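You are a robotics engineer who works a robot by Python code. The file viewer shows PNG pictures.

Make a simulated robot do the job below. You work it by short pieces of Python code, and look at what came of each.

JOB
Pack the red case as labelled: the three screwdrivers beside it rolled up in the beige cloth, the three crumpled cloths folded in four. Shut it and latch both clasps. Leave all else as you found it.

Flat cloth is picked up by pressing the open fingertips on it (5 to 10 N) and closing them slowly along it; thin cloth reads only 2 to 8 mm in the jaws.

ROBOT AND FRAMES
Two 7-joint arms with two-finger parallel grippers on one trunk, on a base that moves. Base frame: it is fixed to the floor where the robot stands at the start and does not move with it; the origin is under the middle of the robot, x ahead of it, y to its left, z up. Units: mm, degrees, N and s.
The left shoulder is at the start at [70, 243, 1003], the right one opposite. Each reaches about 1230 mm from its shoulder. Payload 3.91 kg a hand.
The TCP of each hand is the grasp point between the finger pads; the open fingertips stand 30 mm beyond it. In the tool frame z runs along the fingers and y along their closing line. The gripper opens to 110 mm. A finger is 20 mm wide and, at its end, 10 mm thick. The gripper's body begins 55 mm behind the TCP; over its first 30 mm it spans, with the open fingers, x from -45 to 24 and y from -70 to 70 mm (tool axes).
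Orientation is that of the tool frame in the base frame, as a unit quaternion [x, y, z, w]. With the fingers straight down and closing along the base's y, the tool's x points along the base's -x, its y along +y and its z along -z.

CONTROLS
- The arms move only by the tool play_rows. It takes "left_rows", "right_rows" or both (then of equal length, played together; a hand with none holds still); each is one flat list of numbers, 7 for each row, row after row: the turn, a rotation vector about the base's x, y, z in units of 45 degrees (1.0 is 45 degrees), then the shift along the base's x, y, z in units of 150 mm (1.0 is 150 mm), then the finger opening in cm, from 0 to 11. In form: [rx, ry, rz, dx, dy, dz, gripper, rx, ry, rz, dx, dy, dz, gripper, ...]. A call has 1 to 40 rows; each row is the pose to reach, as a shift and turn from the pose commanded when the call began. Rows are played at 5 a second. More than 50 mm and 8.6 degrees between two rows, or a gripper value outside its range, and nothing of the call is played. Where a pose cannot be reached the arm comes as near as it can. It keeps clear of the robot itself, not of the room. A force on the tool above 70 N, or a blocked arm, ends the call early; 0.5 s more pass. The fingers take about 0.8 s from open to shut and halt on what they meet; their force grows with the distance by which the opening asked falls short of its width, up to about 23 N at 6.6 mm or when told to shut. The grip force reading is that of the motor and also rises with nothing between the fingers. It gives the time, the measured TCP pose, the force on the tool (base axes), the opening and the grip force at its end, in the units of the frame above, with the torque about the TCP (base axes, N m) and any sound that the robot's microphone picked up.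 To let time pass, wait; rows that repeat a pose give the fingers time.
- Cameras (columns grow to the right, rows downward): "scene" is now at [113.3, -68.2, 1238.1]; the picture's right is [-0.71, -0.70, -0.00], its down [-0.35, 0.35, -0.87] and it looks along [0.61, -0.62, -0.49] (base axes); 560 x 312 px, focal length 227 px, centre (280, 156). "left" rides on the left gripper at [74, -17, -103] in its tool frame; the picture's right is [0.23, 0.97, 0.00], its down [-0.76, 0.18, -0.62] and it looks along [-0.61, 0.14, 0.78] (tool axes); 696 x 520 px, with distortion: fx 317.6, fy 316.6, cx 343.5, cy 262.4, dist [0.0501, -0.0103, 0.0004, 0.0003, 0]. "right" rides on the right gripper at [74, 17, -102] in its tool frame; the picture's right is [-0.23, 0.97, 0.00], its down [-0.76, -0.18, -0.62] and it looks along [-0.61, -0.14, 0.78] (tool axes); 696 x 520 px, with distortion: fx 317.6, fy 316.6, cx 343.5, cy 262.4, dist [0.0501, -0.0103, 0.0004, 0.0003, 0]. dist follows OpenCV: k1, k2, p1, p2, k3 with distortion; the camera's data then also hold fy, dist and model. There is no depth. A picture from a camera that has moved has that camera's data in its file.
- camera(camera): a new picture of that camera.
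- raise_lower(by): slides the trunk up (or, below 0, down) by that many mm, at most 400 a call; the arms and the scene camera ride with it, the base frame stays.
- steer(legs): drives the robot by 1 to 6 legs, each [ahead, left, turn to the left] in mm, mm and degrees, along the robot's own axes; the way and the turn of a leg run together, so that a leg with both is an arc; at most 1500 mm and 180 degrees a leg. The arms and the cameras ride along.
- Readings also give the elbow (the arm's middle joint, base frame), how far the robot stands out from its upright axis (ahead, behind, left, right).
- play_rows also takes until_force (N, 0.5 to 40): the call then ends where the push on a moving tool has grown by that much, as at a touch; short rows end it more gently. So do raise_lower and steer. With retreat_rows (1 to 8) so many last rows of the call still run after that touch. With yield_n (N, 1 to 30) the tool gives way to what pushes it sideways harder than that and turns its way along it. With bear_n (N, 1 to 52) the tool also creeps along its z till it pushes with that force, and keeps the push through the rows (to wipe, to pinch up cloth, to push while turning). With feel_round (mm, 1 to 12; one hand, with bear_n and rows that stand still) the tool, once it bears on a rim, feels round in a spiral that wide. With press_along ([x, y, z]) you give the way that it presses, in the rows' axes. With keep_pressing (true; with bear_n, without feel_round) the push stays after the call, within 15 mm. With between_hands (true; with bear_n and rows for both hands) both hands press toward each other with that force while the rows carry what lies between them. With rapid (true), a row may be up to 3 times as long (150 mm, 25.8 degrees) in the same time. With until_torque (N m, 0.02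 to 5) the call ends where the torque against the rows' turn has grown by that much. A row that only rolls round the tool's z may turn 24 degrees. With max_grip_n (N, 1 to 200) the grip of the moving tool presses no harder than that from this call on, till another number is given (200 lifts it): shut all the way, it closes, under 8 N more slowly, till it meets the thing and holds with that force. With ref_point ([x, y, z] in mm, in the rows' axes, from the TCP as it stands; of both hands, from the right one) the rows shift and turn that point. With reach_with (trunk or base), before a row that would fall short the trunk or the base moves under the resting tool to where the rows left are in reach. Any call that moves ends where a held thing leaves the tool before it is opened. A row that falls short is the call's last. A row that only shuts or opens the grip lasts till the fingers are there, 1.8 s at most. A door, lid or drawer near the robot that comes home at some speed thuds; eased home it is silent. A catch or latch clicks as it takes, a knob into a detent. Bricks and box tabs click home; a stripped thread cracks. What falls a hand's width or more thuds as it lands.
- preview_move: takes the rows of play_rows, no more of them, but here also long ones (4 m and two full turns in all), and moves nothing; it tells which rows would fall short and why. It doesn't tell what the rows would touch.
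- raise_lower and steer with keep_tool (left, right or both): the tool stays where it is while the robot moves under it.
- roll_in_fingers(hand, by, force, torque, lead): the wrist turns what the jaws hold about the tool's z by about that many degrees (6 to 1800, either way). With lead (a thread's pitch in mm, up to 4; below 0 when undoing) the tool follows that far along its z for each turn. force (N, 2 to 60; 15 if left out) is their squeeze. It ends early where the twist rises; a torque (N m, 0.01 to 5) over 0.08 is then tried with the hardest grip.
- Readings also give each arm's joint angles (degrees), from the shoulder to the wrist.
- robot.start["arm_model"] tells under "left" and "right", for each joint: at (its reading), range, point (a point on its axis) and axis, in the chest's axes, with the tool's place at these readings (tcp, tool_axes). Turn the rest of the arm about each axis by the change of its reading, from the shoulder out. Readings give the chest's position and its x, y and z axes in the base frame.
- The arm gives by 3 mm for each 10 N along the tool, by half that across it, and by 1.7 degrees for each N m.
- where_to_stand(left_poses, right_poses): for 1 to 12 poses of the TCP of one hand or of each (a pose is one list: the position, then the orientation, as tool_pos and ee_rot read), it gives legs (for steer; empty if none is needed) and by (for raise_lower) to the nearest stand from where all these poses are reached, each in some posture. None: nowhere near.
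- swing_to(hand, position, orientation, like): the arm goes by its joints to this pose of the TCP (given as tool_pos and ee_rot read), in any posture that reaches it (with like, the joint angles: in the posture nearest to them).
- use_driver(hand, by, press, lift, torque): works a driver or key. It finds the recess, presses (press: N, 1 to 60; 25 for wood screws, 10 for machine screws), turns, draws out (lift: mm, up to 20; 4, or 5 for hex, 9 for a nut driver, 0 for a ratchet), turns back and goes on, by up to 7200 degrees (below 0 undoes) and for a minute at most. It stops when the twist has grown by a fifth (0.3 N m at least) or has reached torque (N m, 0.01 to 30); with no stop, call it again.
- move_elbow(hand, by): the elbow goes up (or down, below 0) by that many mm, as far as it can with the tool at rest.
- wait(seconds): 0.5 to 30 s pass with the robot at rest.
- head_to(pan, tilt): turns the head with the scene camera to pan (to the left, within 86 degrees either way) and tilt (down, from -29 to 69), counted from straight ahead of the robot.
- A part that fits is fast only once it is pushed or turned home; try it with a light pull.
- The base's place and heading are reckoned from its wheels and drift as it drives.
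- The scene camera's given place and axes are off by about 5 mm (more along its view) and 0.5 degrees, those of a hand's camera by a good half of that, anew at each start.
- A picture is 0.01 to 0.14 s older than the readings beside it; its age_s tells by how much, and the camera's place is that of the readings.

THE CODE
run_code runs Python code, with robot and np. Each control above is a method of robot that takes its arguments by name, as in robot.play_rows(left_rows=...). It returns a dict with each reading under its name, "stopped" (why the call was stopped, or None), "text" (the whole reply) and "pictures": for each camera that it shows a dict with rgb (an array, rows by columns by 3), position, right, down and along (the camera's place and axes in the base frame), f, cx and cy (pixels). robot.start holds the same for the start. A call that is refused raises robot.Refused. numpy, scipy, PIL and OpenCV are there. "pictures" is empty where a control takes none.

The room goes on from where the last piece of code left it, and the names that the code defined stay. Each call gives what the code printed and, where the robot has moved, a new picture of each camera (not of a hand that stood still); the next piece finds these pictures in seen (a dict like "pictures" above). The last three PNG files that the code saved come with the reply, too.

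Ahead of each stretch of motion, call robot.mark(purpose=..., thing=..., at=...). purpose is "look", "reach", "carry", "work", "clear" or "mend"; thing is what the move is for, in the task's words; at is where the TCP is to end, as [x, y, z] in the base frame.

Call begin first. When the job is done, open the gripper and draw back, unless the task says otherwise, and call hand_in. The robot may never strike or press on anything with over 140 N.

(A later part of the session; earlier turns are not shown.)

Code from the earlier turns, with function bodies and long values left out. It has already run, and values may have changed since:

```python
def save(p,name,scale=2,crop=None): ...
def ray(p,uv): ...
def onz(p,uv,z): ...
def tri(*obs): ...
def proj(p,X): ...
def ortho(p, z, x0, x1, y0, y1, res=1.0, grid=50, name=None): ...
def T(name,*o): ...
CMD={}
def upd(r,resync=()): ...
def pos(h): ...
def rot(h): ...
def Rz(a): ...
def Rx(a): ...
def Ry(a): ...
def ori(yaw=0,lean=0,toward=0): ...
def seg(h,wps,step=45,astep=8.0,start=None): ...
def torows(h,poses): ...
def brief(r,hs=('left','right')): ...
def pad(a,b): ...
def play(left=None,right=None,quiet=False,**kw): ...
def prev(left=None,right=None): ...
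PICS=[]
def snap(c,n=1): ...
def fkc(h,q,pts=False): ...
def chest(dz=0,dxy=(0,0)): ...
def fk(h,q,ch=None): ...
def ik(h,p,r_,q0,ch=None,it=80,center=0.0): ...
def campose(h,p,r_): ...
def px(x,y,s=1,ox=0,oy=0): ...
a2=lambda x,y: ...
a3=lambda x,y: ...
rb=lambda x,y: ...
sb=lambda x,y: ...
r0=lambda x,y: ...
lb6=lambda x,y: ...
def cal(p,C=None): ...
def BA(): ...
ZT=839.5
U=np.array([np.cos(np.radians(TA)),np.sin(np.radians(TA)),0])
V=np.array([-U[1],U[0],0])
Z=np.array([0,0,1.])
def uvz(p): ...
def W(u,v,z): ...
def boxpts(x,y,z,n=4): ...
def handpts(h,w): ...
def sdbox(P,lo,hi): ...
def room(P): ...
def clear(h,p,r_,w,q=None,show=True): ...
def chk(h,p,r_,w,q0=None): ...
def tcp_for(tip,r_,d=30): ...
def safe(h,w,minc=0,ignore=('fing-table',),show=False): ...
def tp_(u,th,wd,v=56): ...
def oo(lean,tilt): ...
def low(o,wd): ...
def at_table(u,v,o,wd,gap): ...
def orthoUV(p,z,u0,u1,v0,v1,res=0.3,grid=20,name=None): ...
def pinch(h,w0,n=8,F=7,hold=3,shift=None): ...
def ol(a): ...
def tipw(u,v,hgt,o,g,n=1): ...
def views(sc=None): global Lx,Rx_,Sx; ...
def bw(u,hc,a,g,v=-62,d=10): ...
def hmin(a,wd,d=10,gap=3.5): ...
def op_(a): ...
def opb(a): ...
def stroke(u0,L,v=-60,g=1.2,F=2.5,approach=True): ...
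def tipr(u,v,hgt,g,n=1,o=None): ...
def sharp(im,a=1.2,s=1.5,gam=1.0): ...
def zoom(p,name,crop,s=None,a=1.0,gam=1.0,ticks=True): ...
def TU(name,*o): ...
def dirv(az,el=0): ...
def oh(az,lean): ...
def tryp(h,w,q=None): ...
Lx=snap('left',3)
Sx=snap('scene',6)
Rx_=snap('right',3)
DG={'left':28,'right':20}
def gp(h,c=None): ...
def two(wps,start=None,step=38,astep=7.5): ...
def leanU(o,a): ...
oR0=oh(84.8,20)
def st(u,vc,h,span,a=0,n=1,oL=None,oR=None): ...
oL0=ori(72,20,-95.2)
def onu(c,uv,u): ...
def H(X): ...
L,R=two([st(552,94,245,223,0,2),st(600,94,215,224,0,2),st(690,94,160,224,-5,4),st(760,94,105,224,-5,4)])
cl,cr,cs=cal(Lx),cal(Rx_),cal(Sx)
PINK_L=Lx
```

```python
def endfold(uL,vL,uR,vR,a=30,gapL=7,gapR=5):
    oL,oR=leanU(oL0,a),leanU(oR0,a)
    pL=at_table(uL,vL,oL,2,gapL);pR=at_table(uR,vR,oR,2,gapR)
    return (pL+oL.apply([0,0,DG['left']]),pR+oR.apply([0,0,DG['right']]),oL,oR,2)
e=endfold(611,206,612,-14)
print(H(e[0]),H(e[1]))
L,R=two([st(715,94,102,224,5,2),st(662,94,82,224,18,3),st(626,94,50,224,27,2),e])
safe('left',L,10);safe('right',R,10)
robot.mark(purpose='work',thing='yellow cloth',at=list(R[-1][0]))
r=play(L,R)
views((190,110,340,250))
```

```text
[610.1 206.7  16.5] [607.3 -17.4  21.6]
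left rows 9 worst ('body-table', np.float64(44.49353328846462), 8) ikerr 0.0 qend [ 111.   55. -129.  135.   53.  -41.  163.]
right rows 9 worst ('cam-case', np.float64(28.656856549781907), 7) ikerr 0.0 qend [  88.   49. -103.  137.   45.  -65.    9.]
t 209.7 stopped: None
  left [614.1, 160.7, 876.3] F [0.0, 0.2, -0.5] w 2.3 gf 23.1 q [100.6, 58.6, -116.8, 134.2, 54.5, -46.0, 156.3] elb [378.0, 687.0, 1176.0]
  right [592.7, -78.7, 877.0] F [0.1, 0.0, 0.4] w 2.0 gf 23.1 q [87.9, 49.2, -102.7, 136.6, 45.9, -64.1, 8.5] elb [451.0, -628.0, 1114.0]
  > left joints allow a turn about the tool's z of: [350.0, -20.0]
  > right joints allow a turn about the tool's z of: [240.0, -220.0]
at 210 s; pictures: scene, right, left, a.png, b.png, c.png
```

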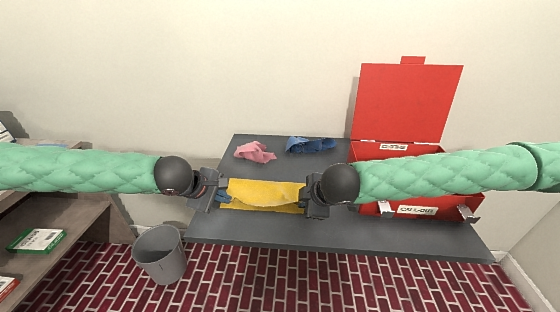

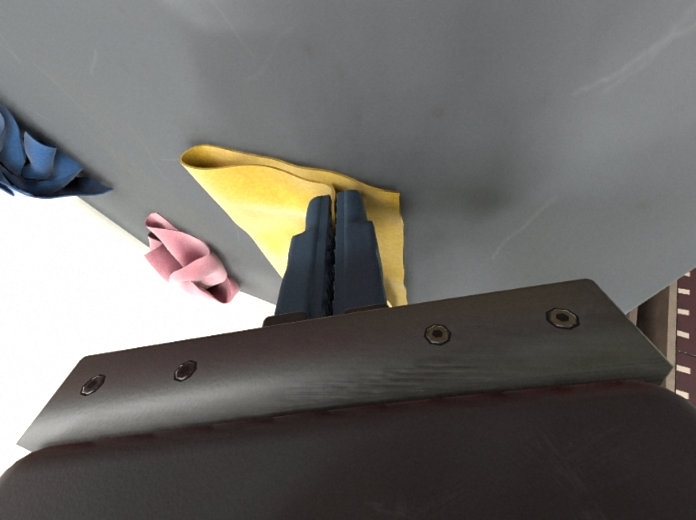

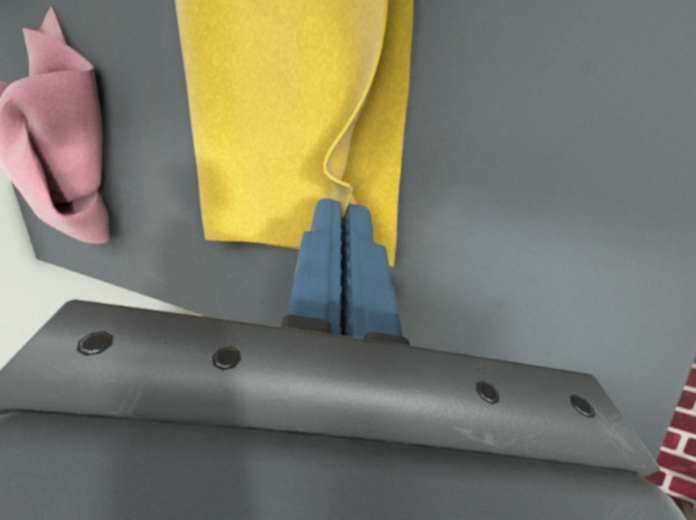

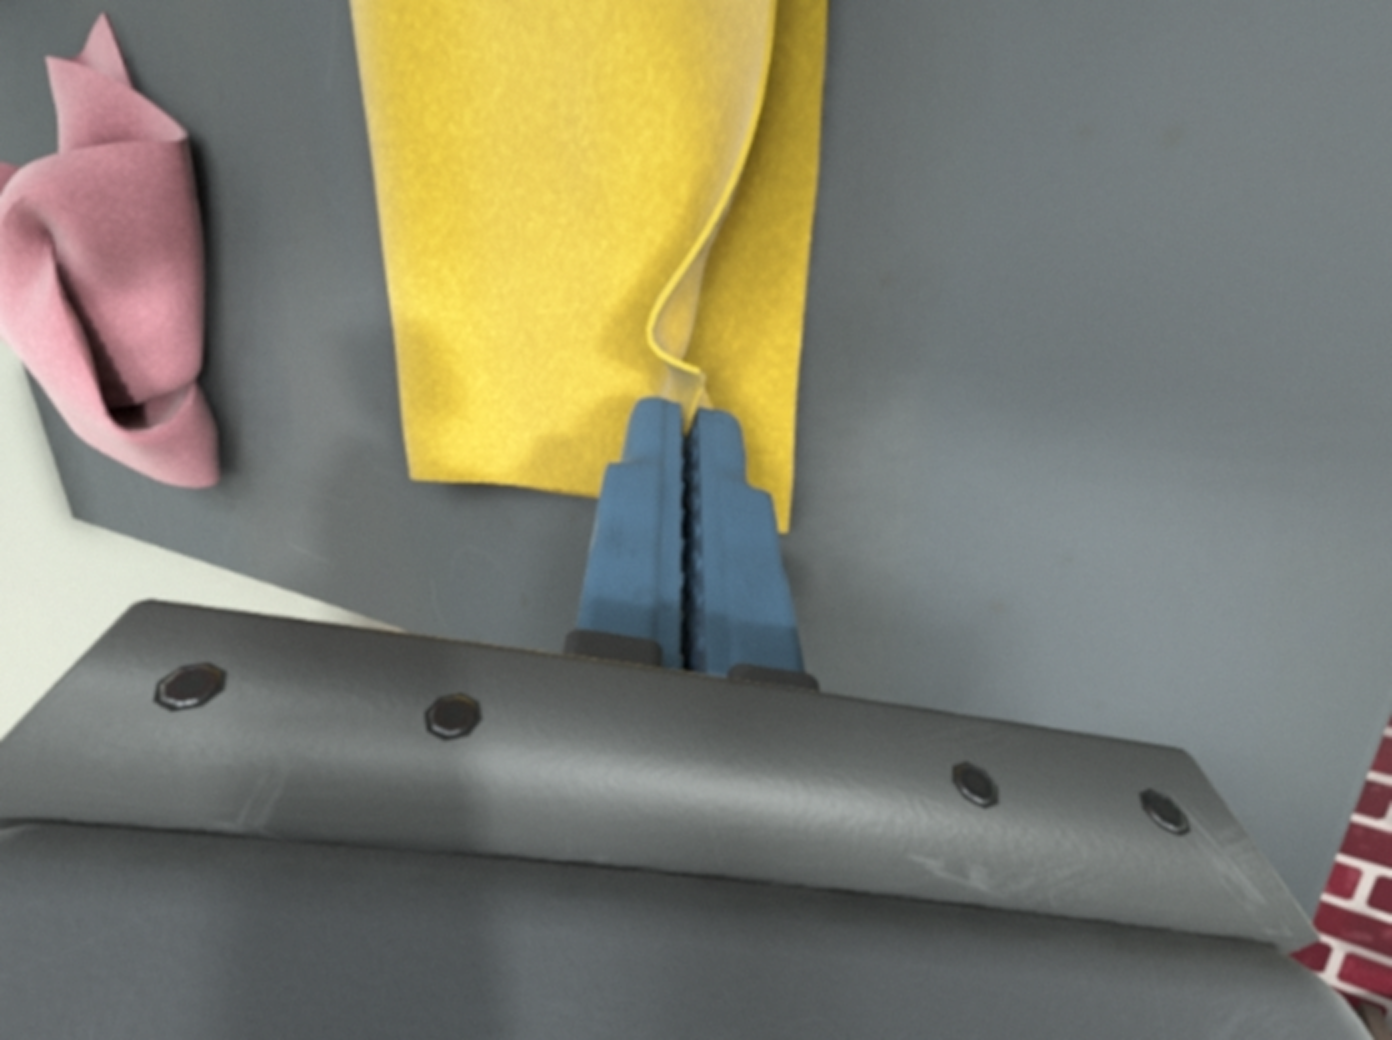

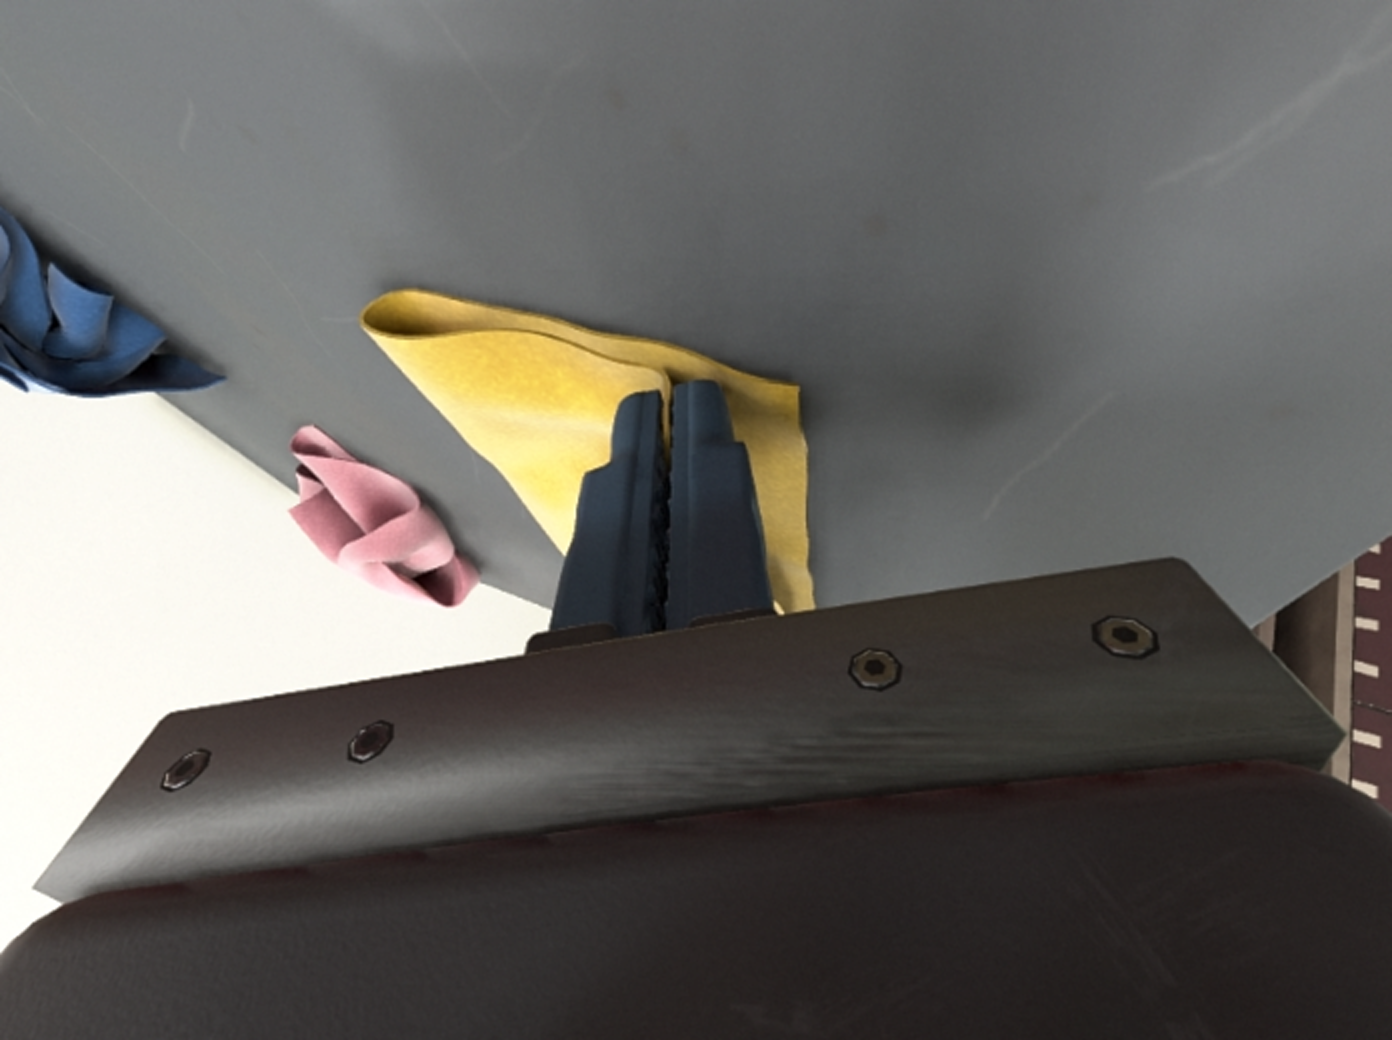

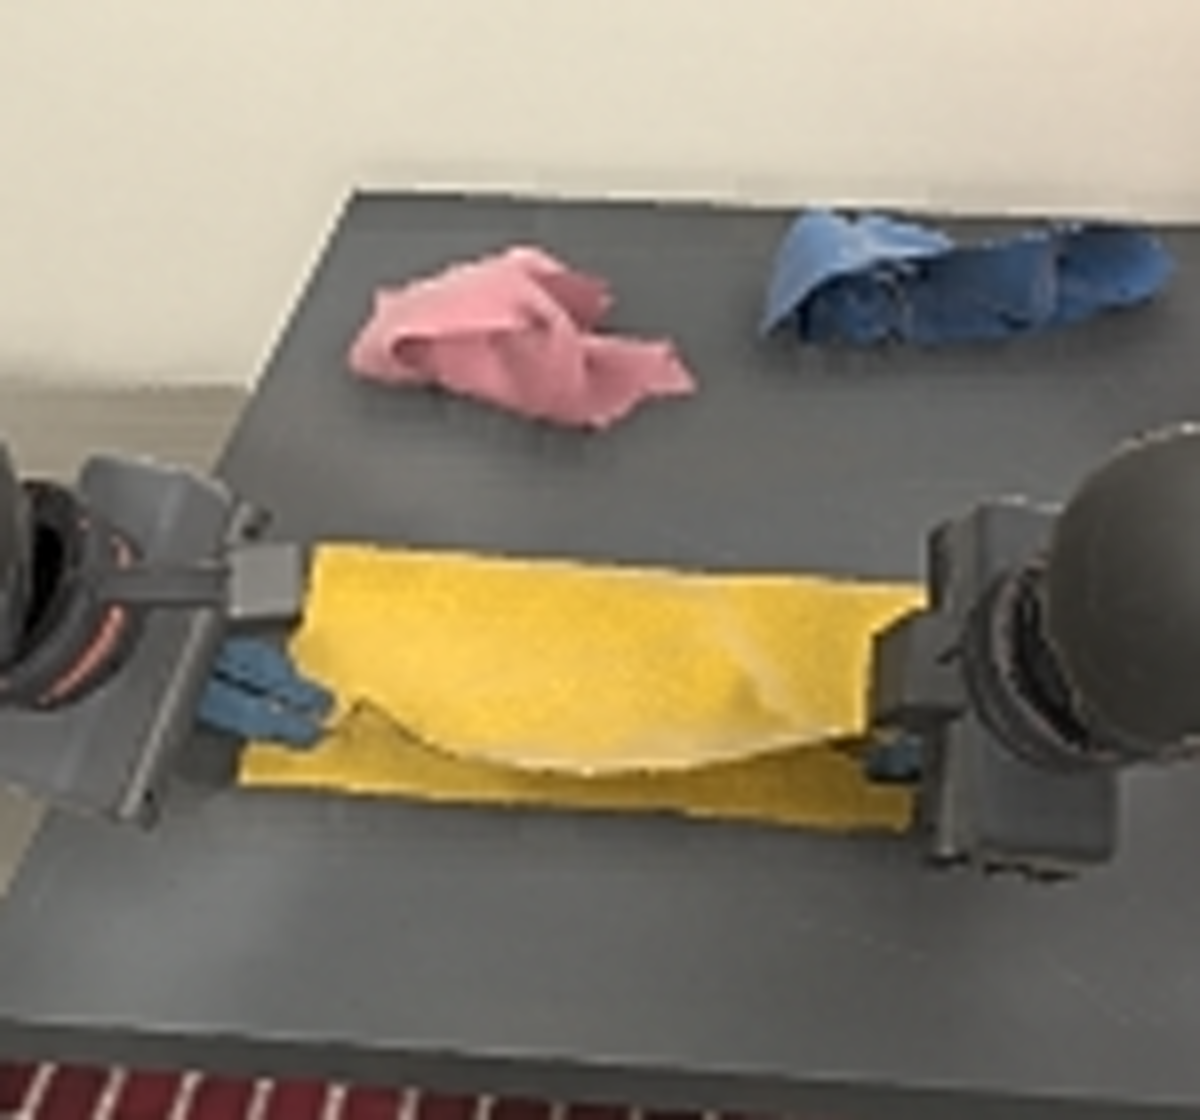

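```python
def release(h,wd=34,back=35,up=12,out=0):
    p,o=CMD[h];y=o.apply([0,1,0]);y=y if y[2]>0 else -y
    p1=p+y*(wd/2-1)-U*4
    p2=p1-U*back+Z*up+V*out
    return [(p1,o,wd/10,3),(p2,o,wd/10,2)]
oD=ori(-5.2)
wl=release('left',out=8);wr=release('right',out=-8)
L=seg('left',wl+[tipw(600,255,110,ori(60,15,-95),3.4),tipw(700,270,190,ori(40,10,-95),3.4)])
R=seg('right',wr+[tipw(580,-10,90,ori(60,10,20),3.4),tipw(640,95,110,oD,3.4)])
print(len(L),len(R))
safe('left',L,10);safe('right',R,10)
```

```text
12 19
left rows 12 worst ('body-table', np.float64(47.44391690689622), 0) ikerr 0.3 qend [ 117.   49. -113.  109.  112.  -76.   94.]
right rows 19 worst ('cam-case', np.float64(29.25784016471037), 2) ikerr 0.3 qend [ 95.  28. -92. 113.  94. -88.  90.]
at 210 s; pictures: none, as the robot has not moved
```

```python
PINK_L2=Lx;PINK_R2=Rx_
orthoUV(cal(PINK_L),ZT+3,790,1010,50,300,0.25,20,'a.png')
print(H(onz(cal(PINK_L),(119,262),ZT+2)), H(onz(cal(PINK_L2),(52,6),ZT+2)))
for c in PICS[-12:]:
    if c['cam']=='left': print(c['tp'],proj(cal(c),onz(cal(PINK_L),(119,262),ZT+2)))
```

```text
[921.3 253.2   2. ] [850.8  80.6   2. ]
[ 732.5  104.7 1342.2] [[216.89178135 105.88391519]]
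[ 556.5  157.6 1153.6] [[ 51.91031974 222.29154354]]
[778.8 146.  968.4] [[119.02883179 261.99850036]]
[614.1 160.7 876.3] [[ 72.03166838 236.50827184]]
at 210 s; pictures: a.png
```

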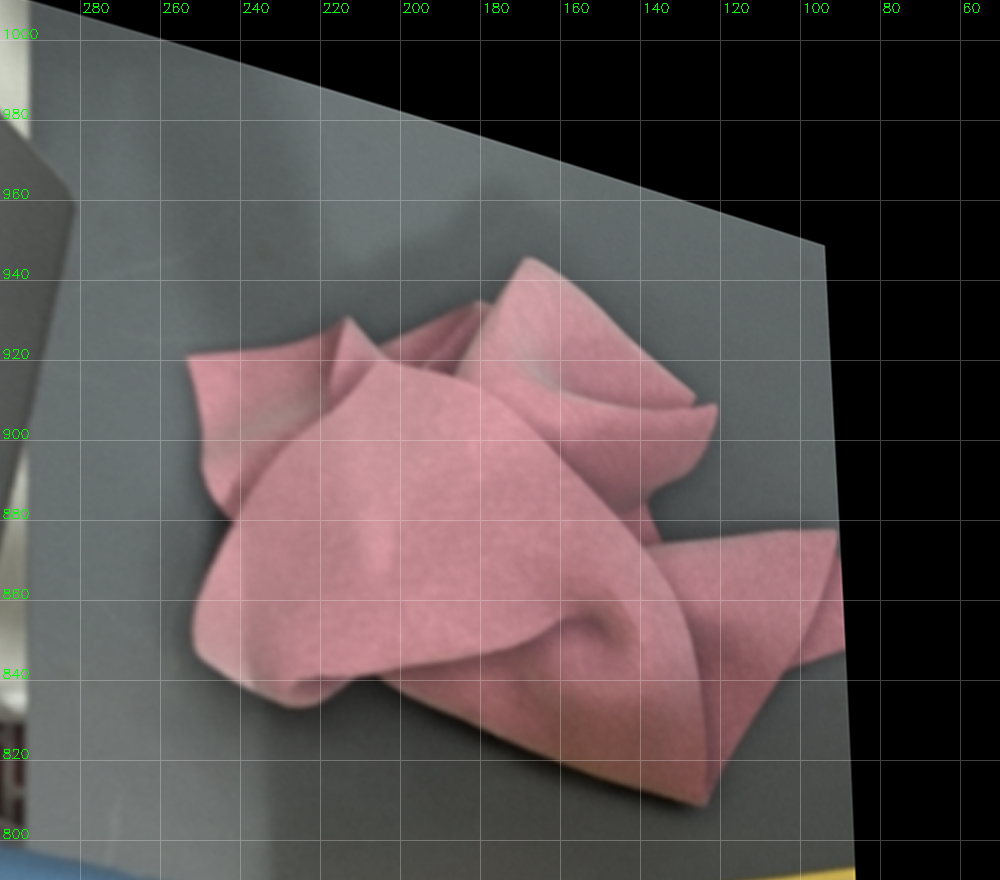

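```python
L=seg('left',wl+[tipw(600,250,110,ori(62,15,-95),3.4),tipw(740,250,150,ori(50,8,-95),3.2),tipw(895,235,120,ori(40),3.0)])
R=seg('right',wr+[tipw(580,-10,90,ori(60,10,20),3.4),tipw(640,95,100,oD,3.4)])
print(len(L),len(R))
safe('left',L,10);safe('right',R,10)
robot.mark(purpose='clear',thing='yellow cloth',at=list(R[-1][0]))
r=play(L,R)
views((190,110,340,250))
```

```text
17 19
left rows 17 worst ('body-table', np.float64(47.44391690689622), 0) ikerr 0.3 qend [ 108.   29. -115.   79.  109.  -78.   85.]
right rows 19 worst ('cam-case', np.float64(29.25784016471037), 2) ikerr 0.3 qend [ 95.  28. -93. 113.  94. -88.  90.]
t 214.7 stopped: None
  left [912.4, 153.1, 987.5] F [0.1, 0.1, -0.2] w 31.4 gf 0.0 q [107.1, 29.3, -113.6, 79.3, 108.3, -78.5, 85.2] elb [541.0, 478.0, 1265.0]
  right [645.2, 36.5, 970.1] F [-0.1, 0.2, 0.1] w 34.0 gf 0.1 q [94.8, 27.4, -92.7, 112.9, 93.6, -87.7, 90.8] elb [565.0, -459.0, 1176.0]
  > left joints allow a turn about the tool's z of: [260.0, -100.0]
  > right joints allow a turn about the tool's z of: [80.0, -260.0]
at 215 s; pictures: scene, right, left, a.png, b.png, c.png
```

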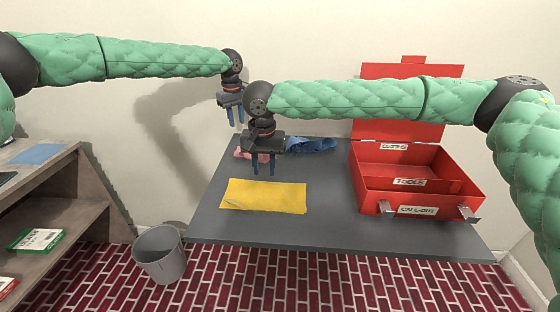

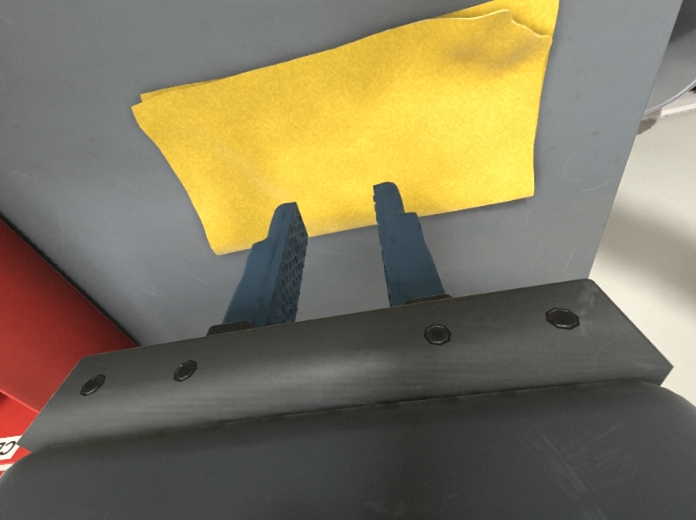

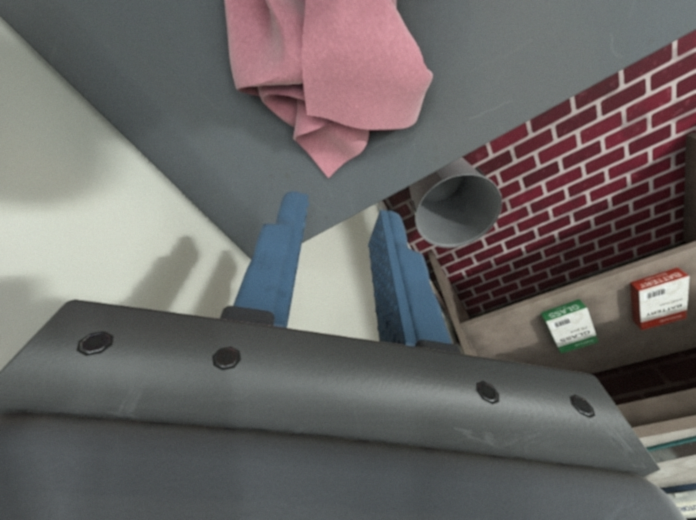

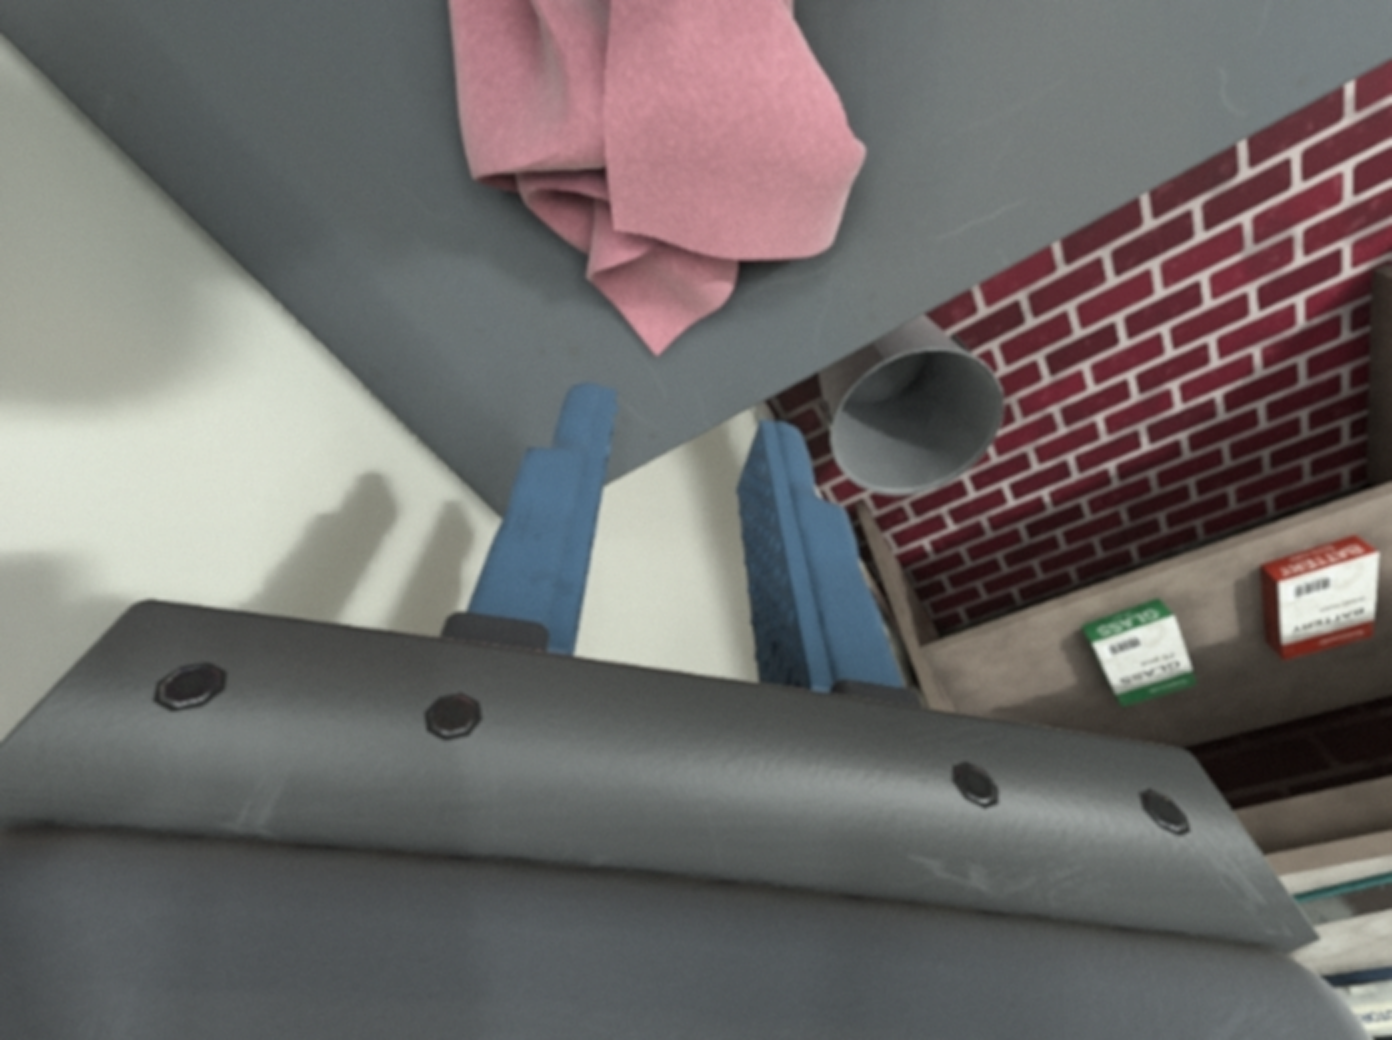

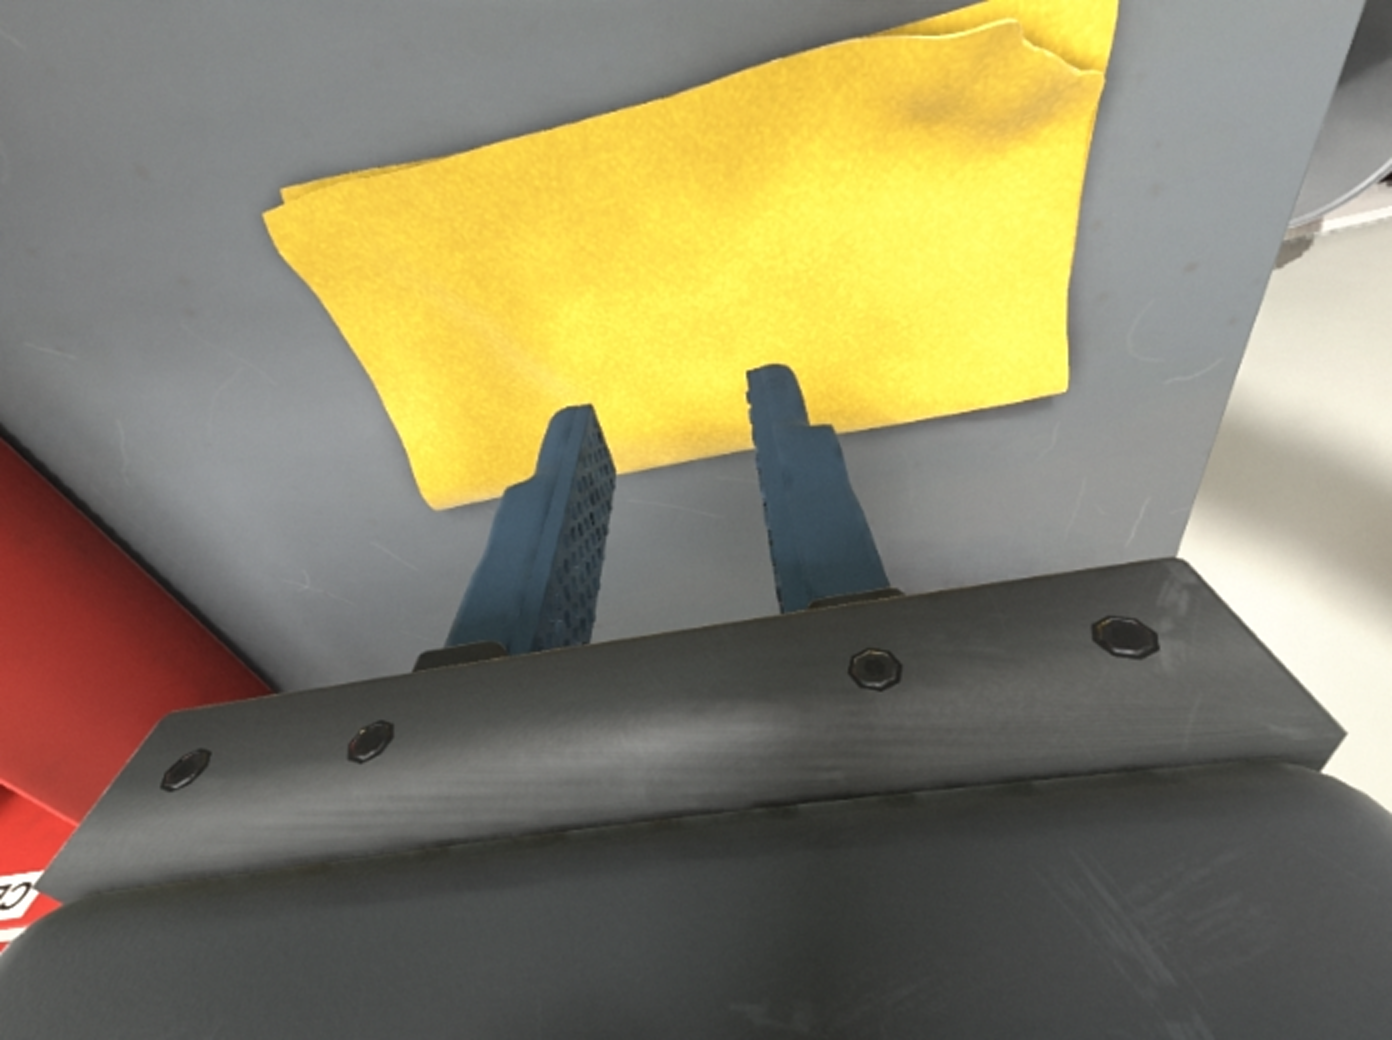

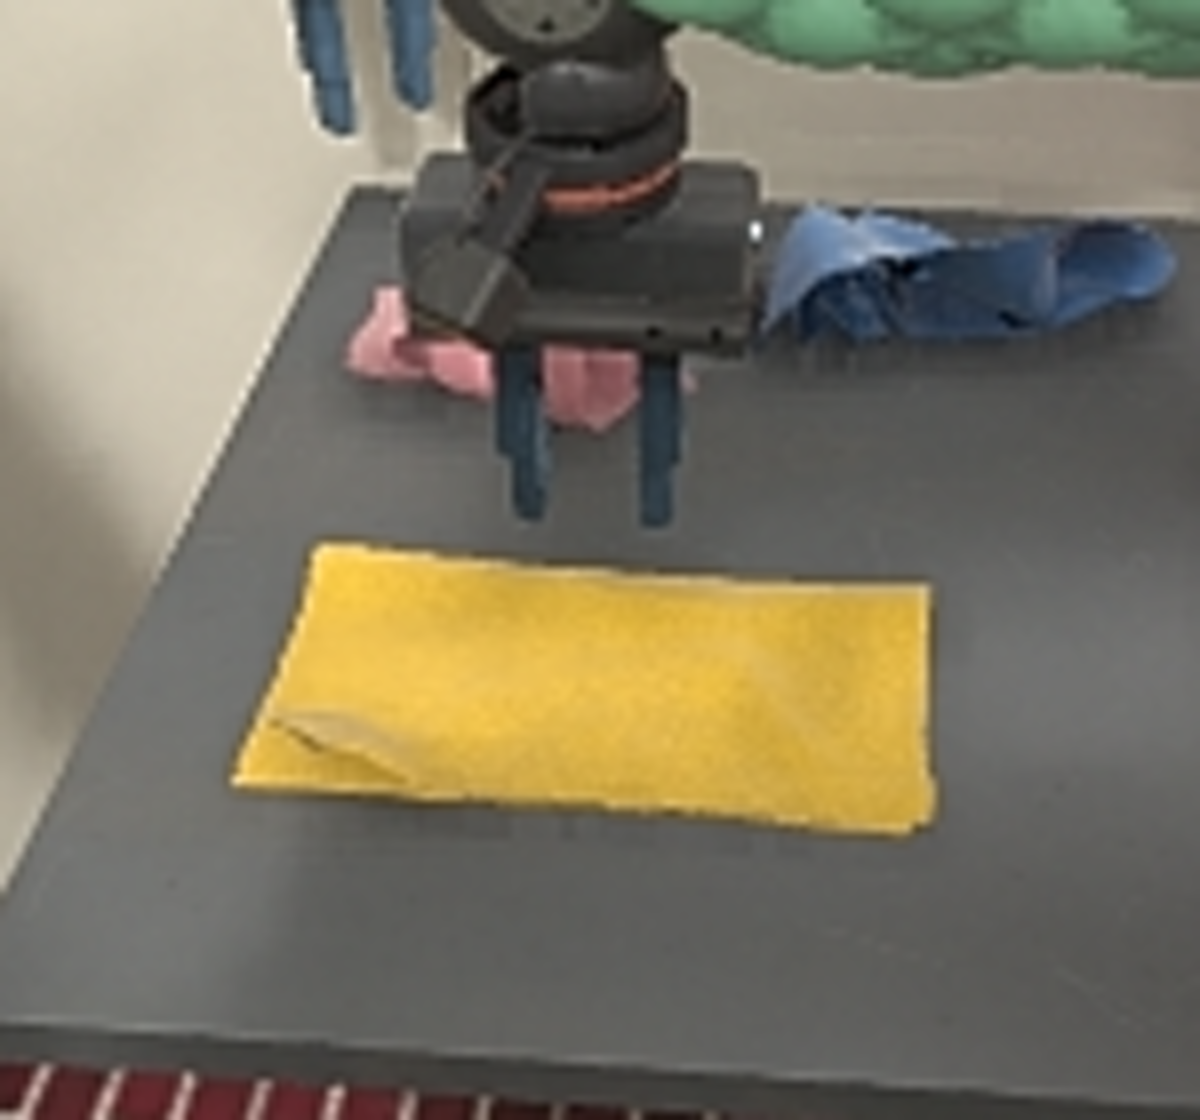

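```python
cl,cr,cs=cal(Lx),cal(Rx_),cal(Sx)
orthoUV(cr,ZT+4,560,740,-50,250,0.25,20,'a.png')
zoom(Rx_,'b.png',(420,0,580,100),a=1.5,gam=1.6)
zoom(snap('scene',10),'c.png',(210,185,260,215),a=1.2,gam=1.3)
```

```text
at 215 s; pictures: a.png, b.png, c.png
```

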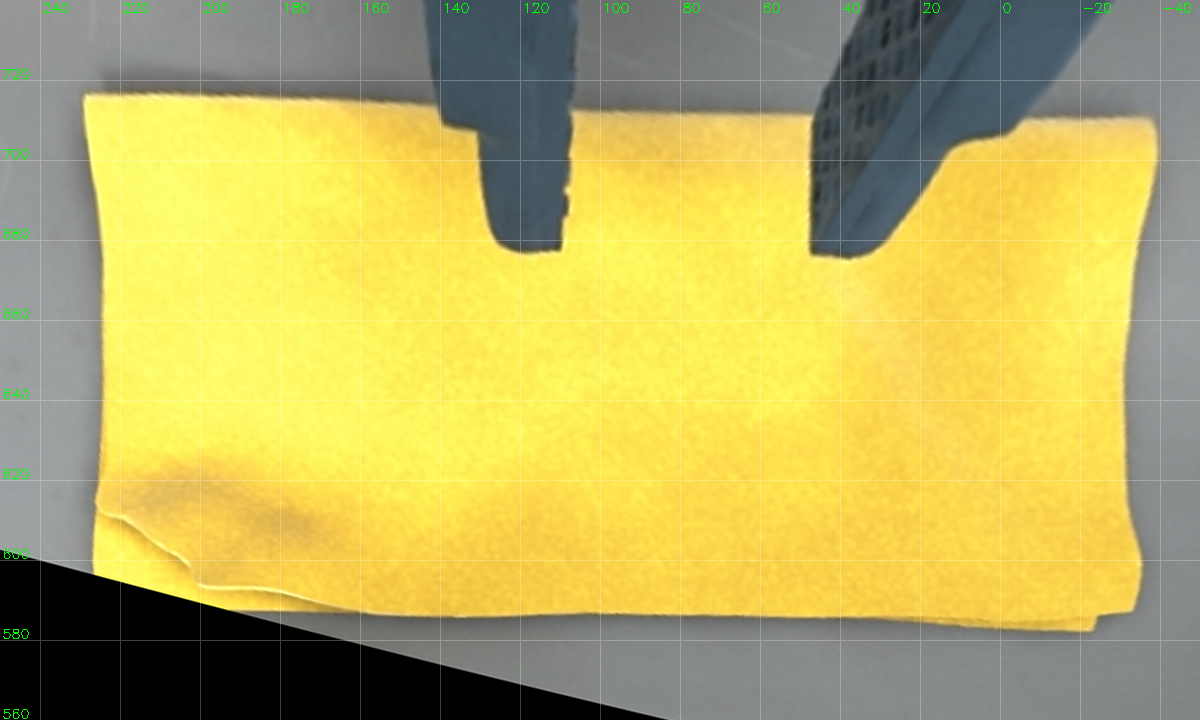

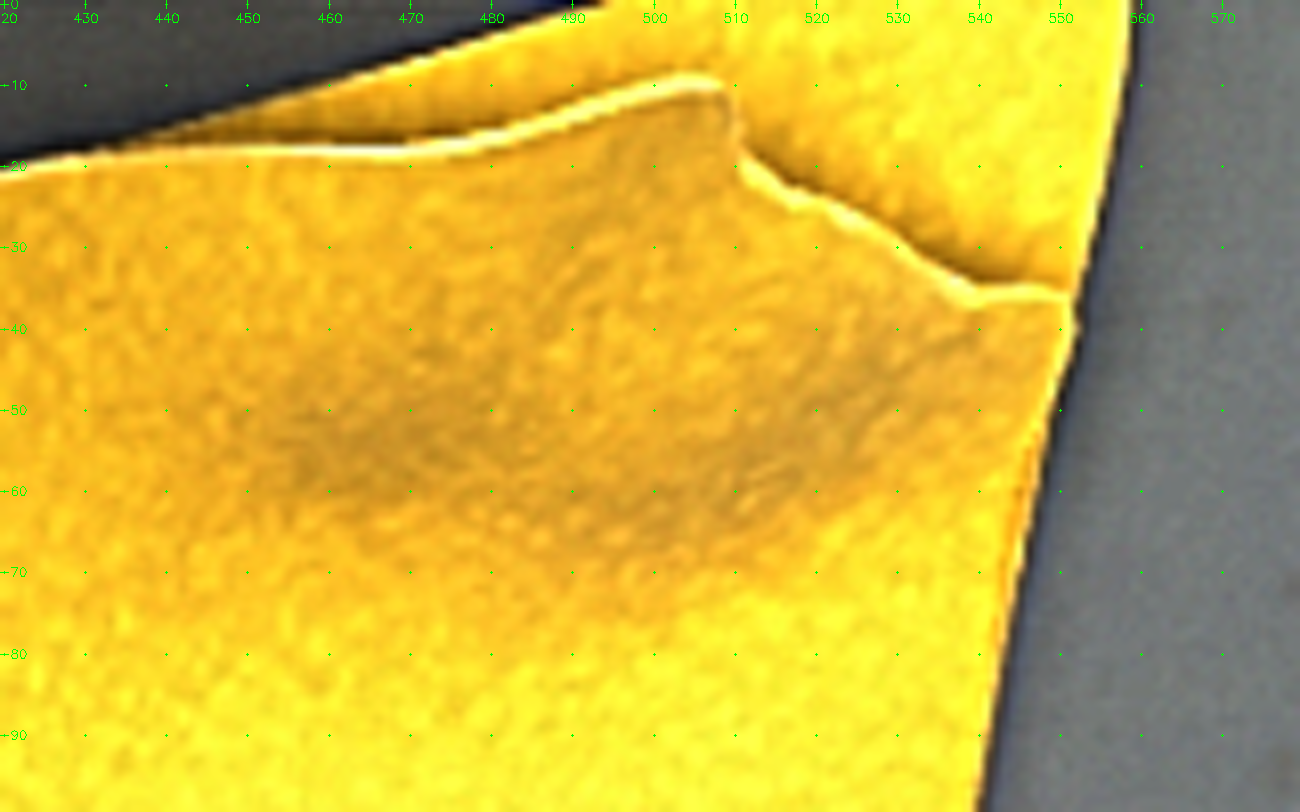

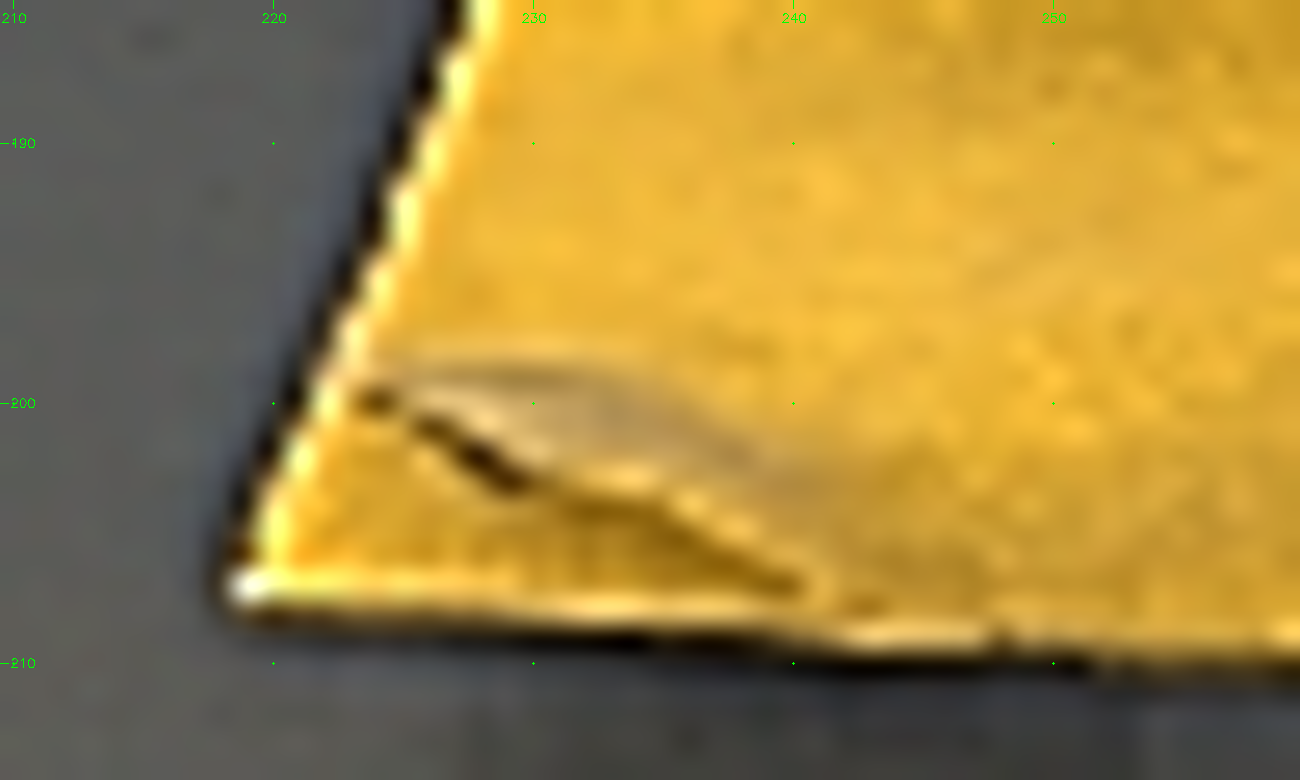

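```python
w=seg('right',[tipw(646,99,30,oD,3.8,2),tipw(646,99,5,oD,3.8,2)])
safe('right',w,10)
robot.mark(purpose='reach',thing='yellow cloth',at=list(w[-1][0]))
r=play(right=w)
r=pinch('right',3.8,9,7)
print(H(pos('right')-30*Z))
views((190,110,340,250))
```

```text
right rows 4 worst ('body-table', np.float64(90.0), 3) ikerr 0.2 qend [ 89.  27. -97. 112.  87. -83.  90.]
t 215.9 stopped: None
  right [651.4, 39.0, 873.9] F [-0.2, -0.2, 0.2] w 38.0 gf 0.1 q [89.3, 26.6, -97.2, 111.4, 86.5, -83.1, 90.5] elb [570.0, -452.0, 1125.0]
  > right joints allow a turn about the tool's z of: [80.0, -260.0]
t 220.2 stopped: None
  right [651.6, 39.5, 872.2] F [-1.4, 0.7, 6.4] w 2.3 gf 22.8 q [89.1, 26.6, -97.2, 111.3, 86.1, -83.1, 90.5] elb [570.0, -451.0, 1123.0]
  > right joints allow a turn about the tool's z of: [80.0, -260.0]
[645.3  98.4   2.7]
at 220 s; pictures: scene, right, a.png, b.png, c.png
```

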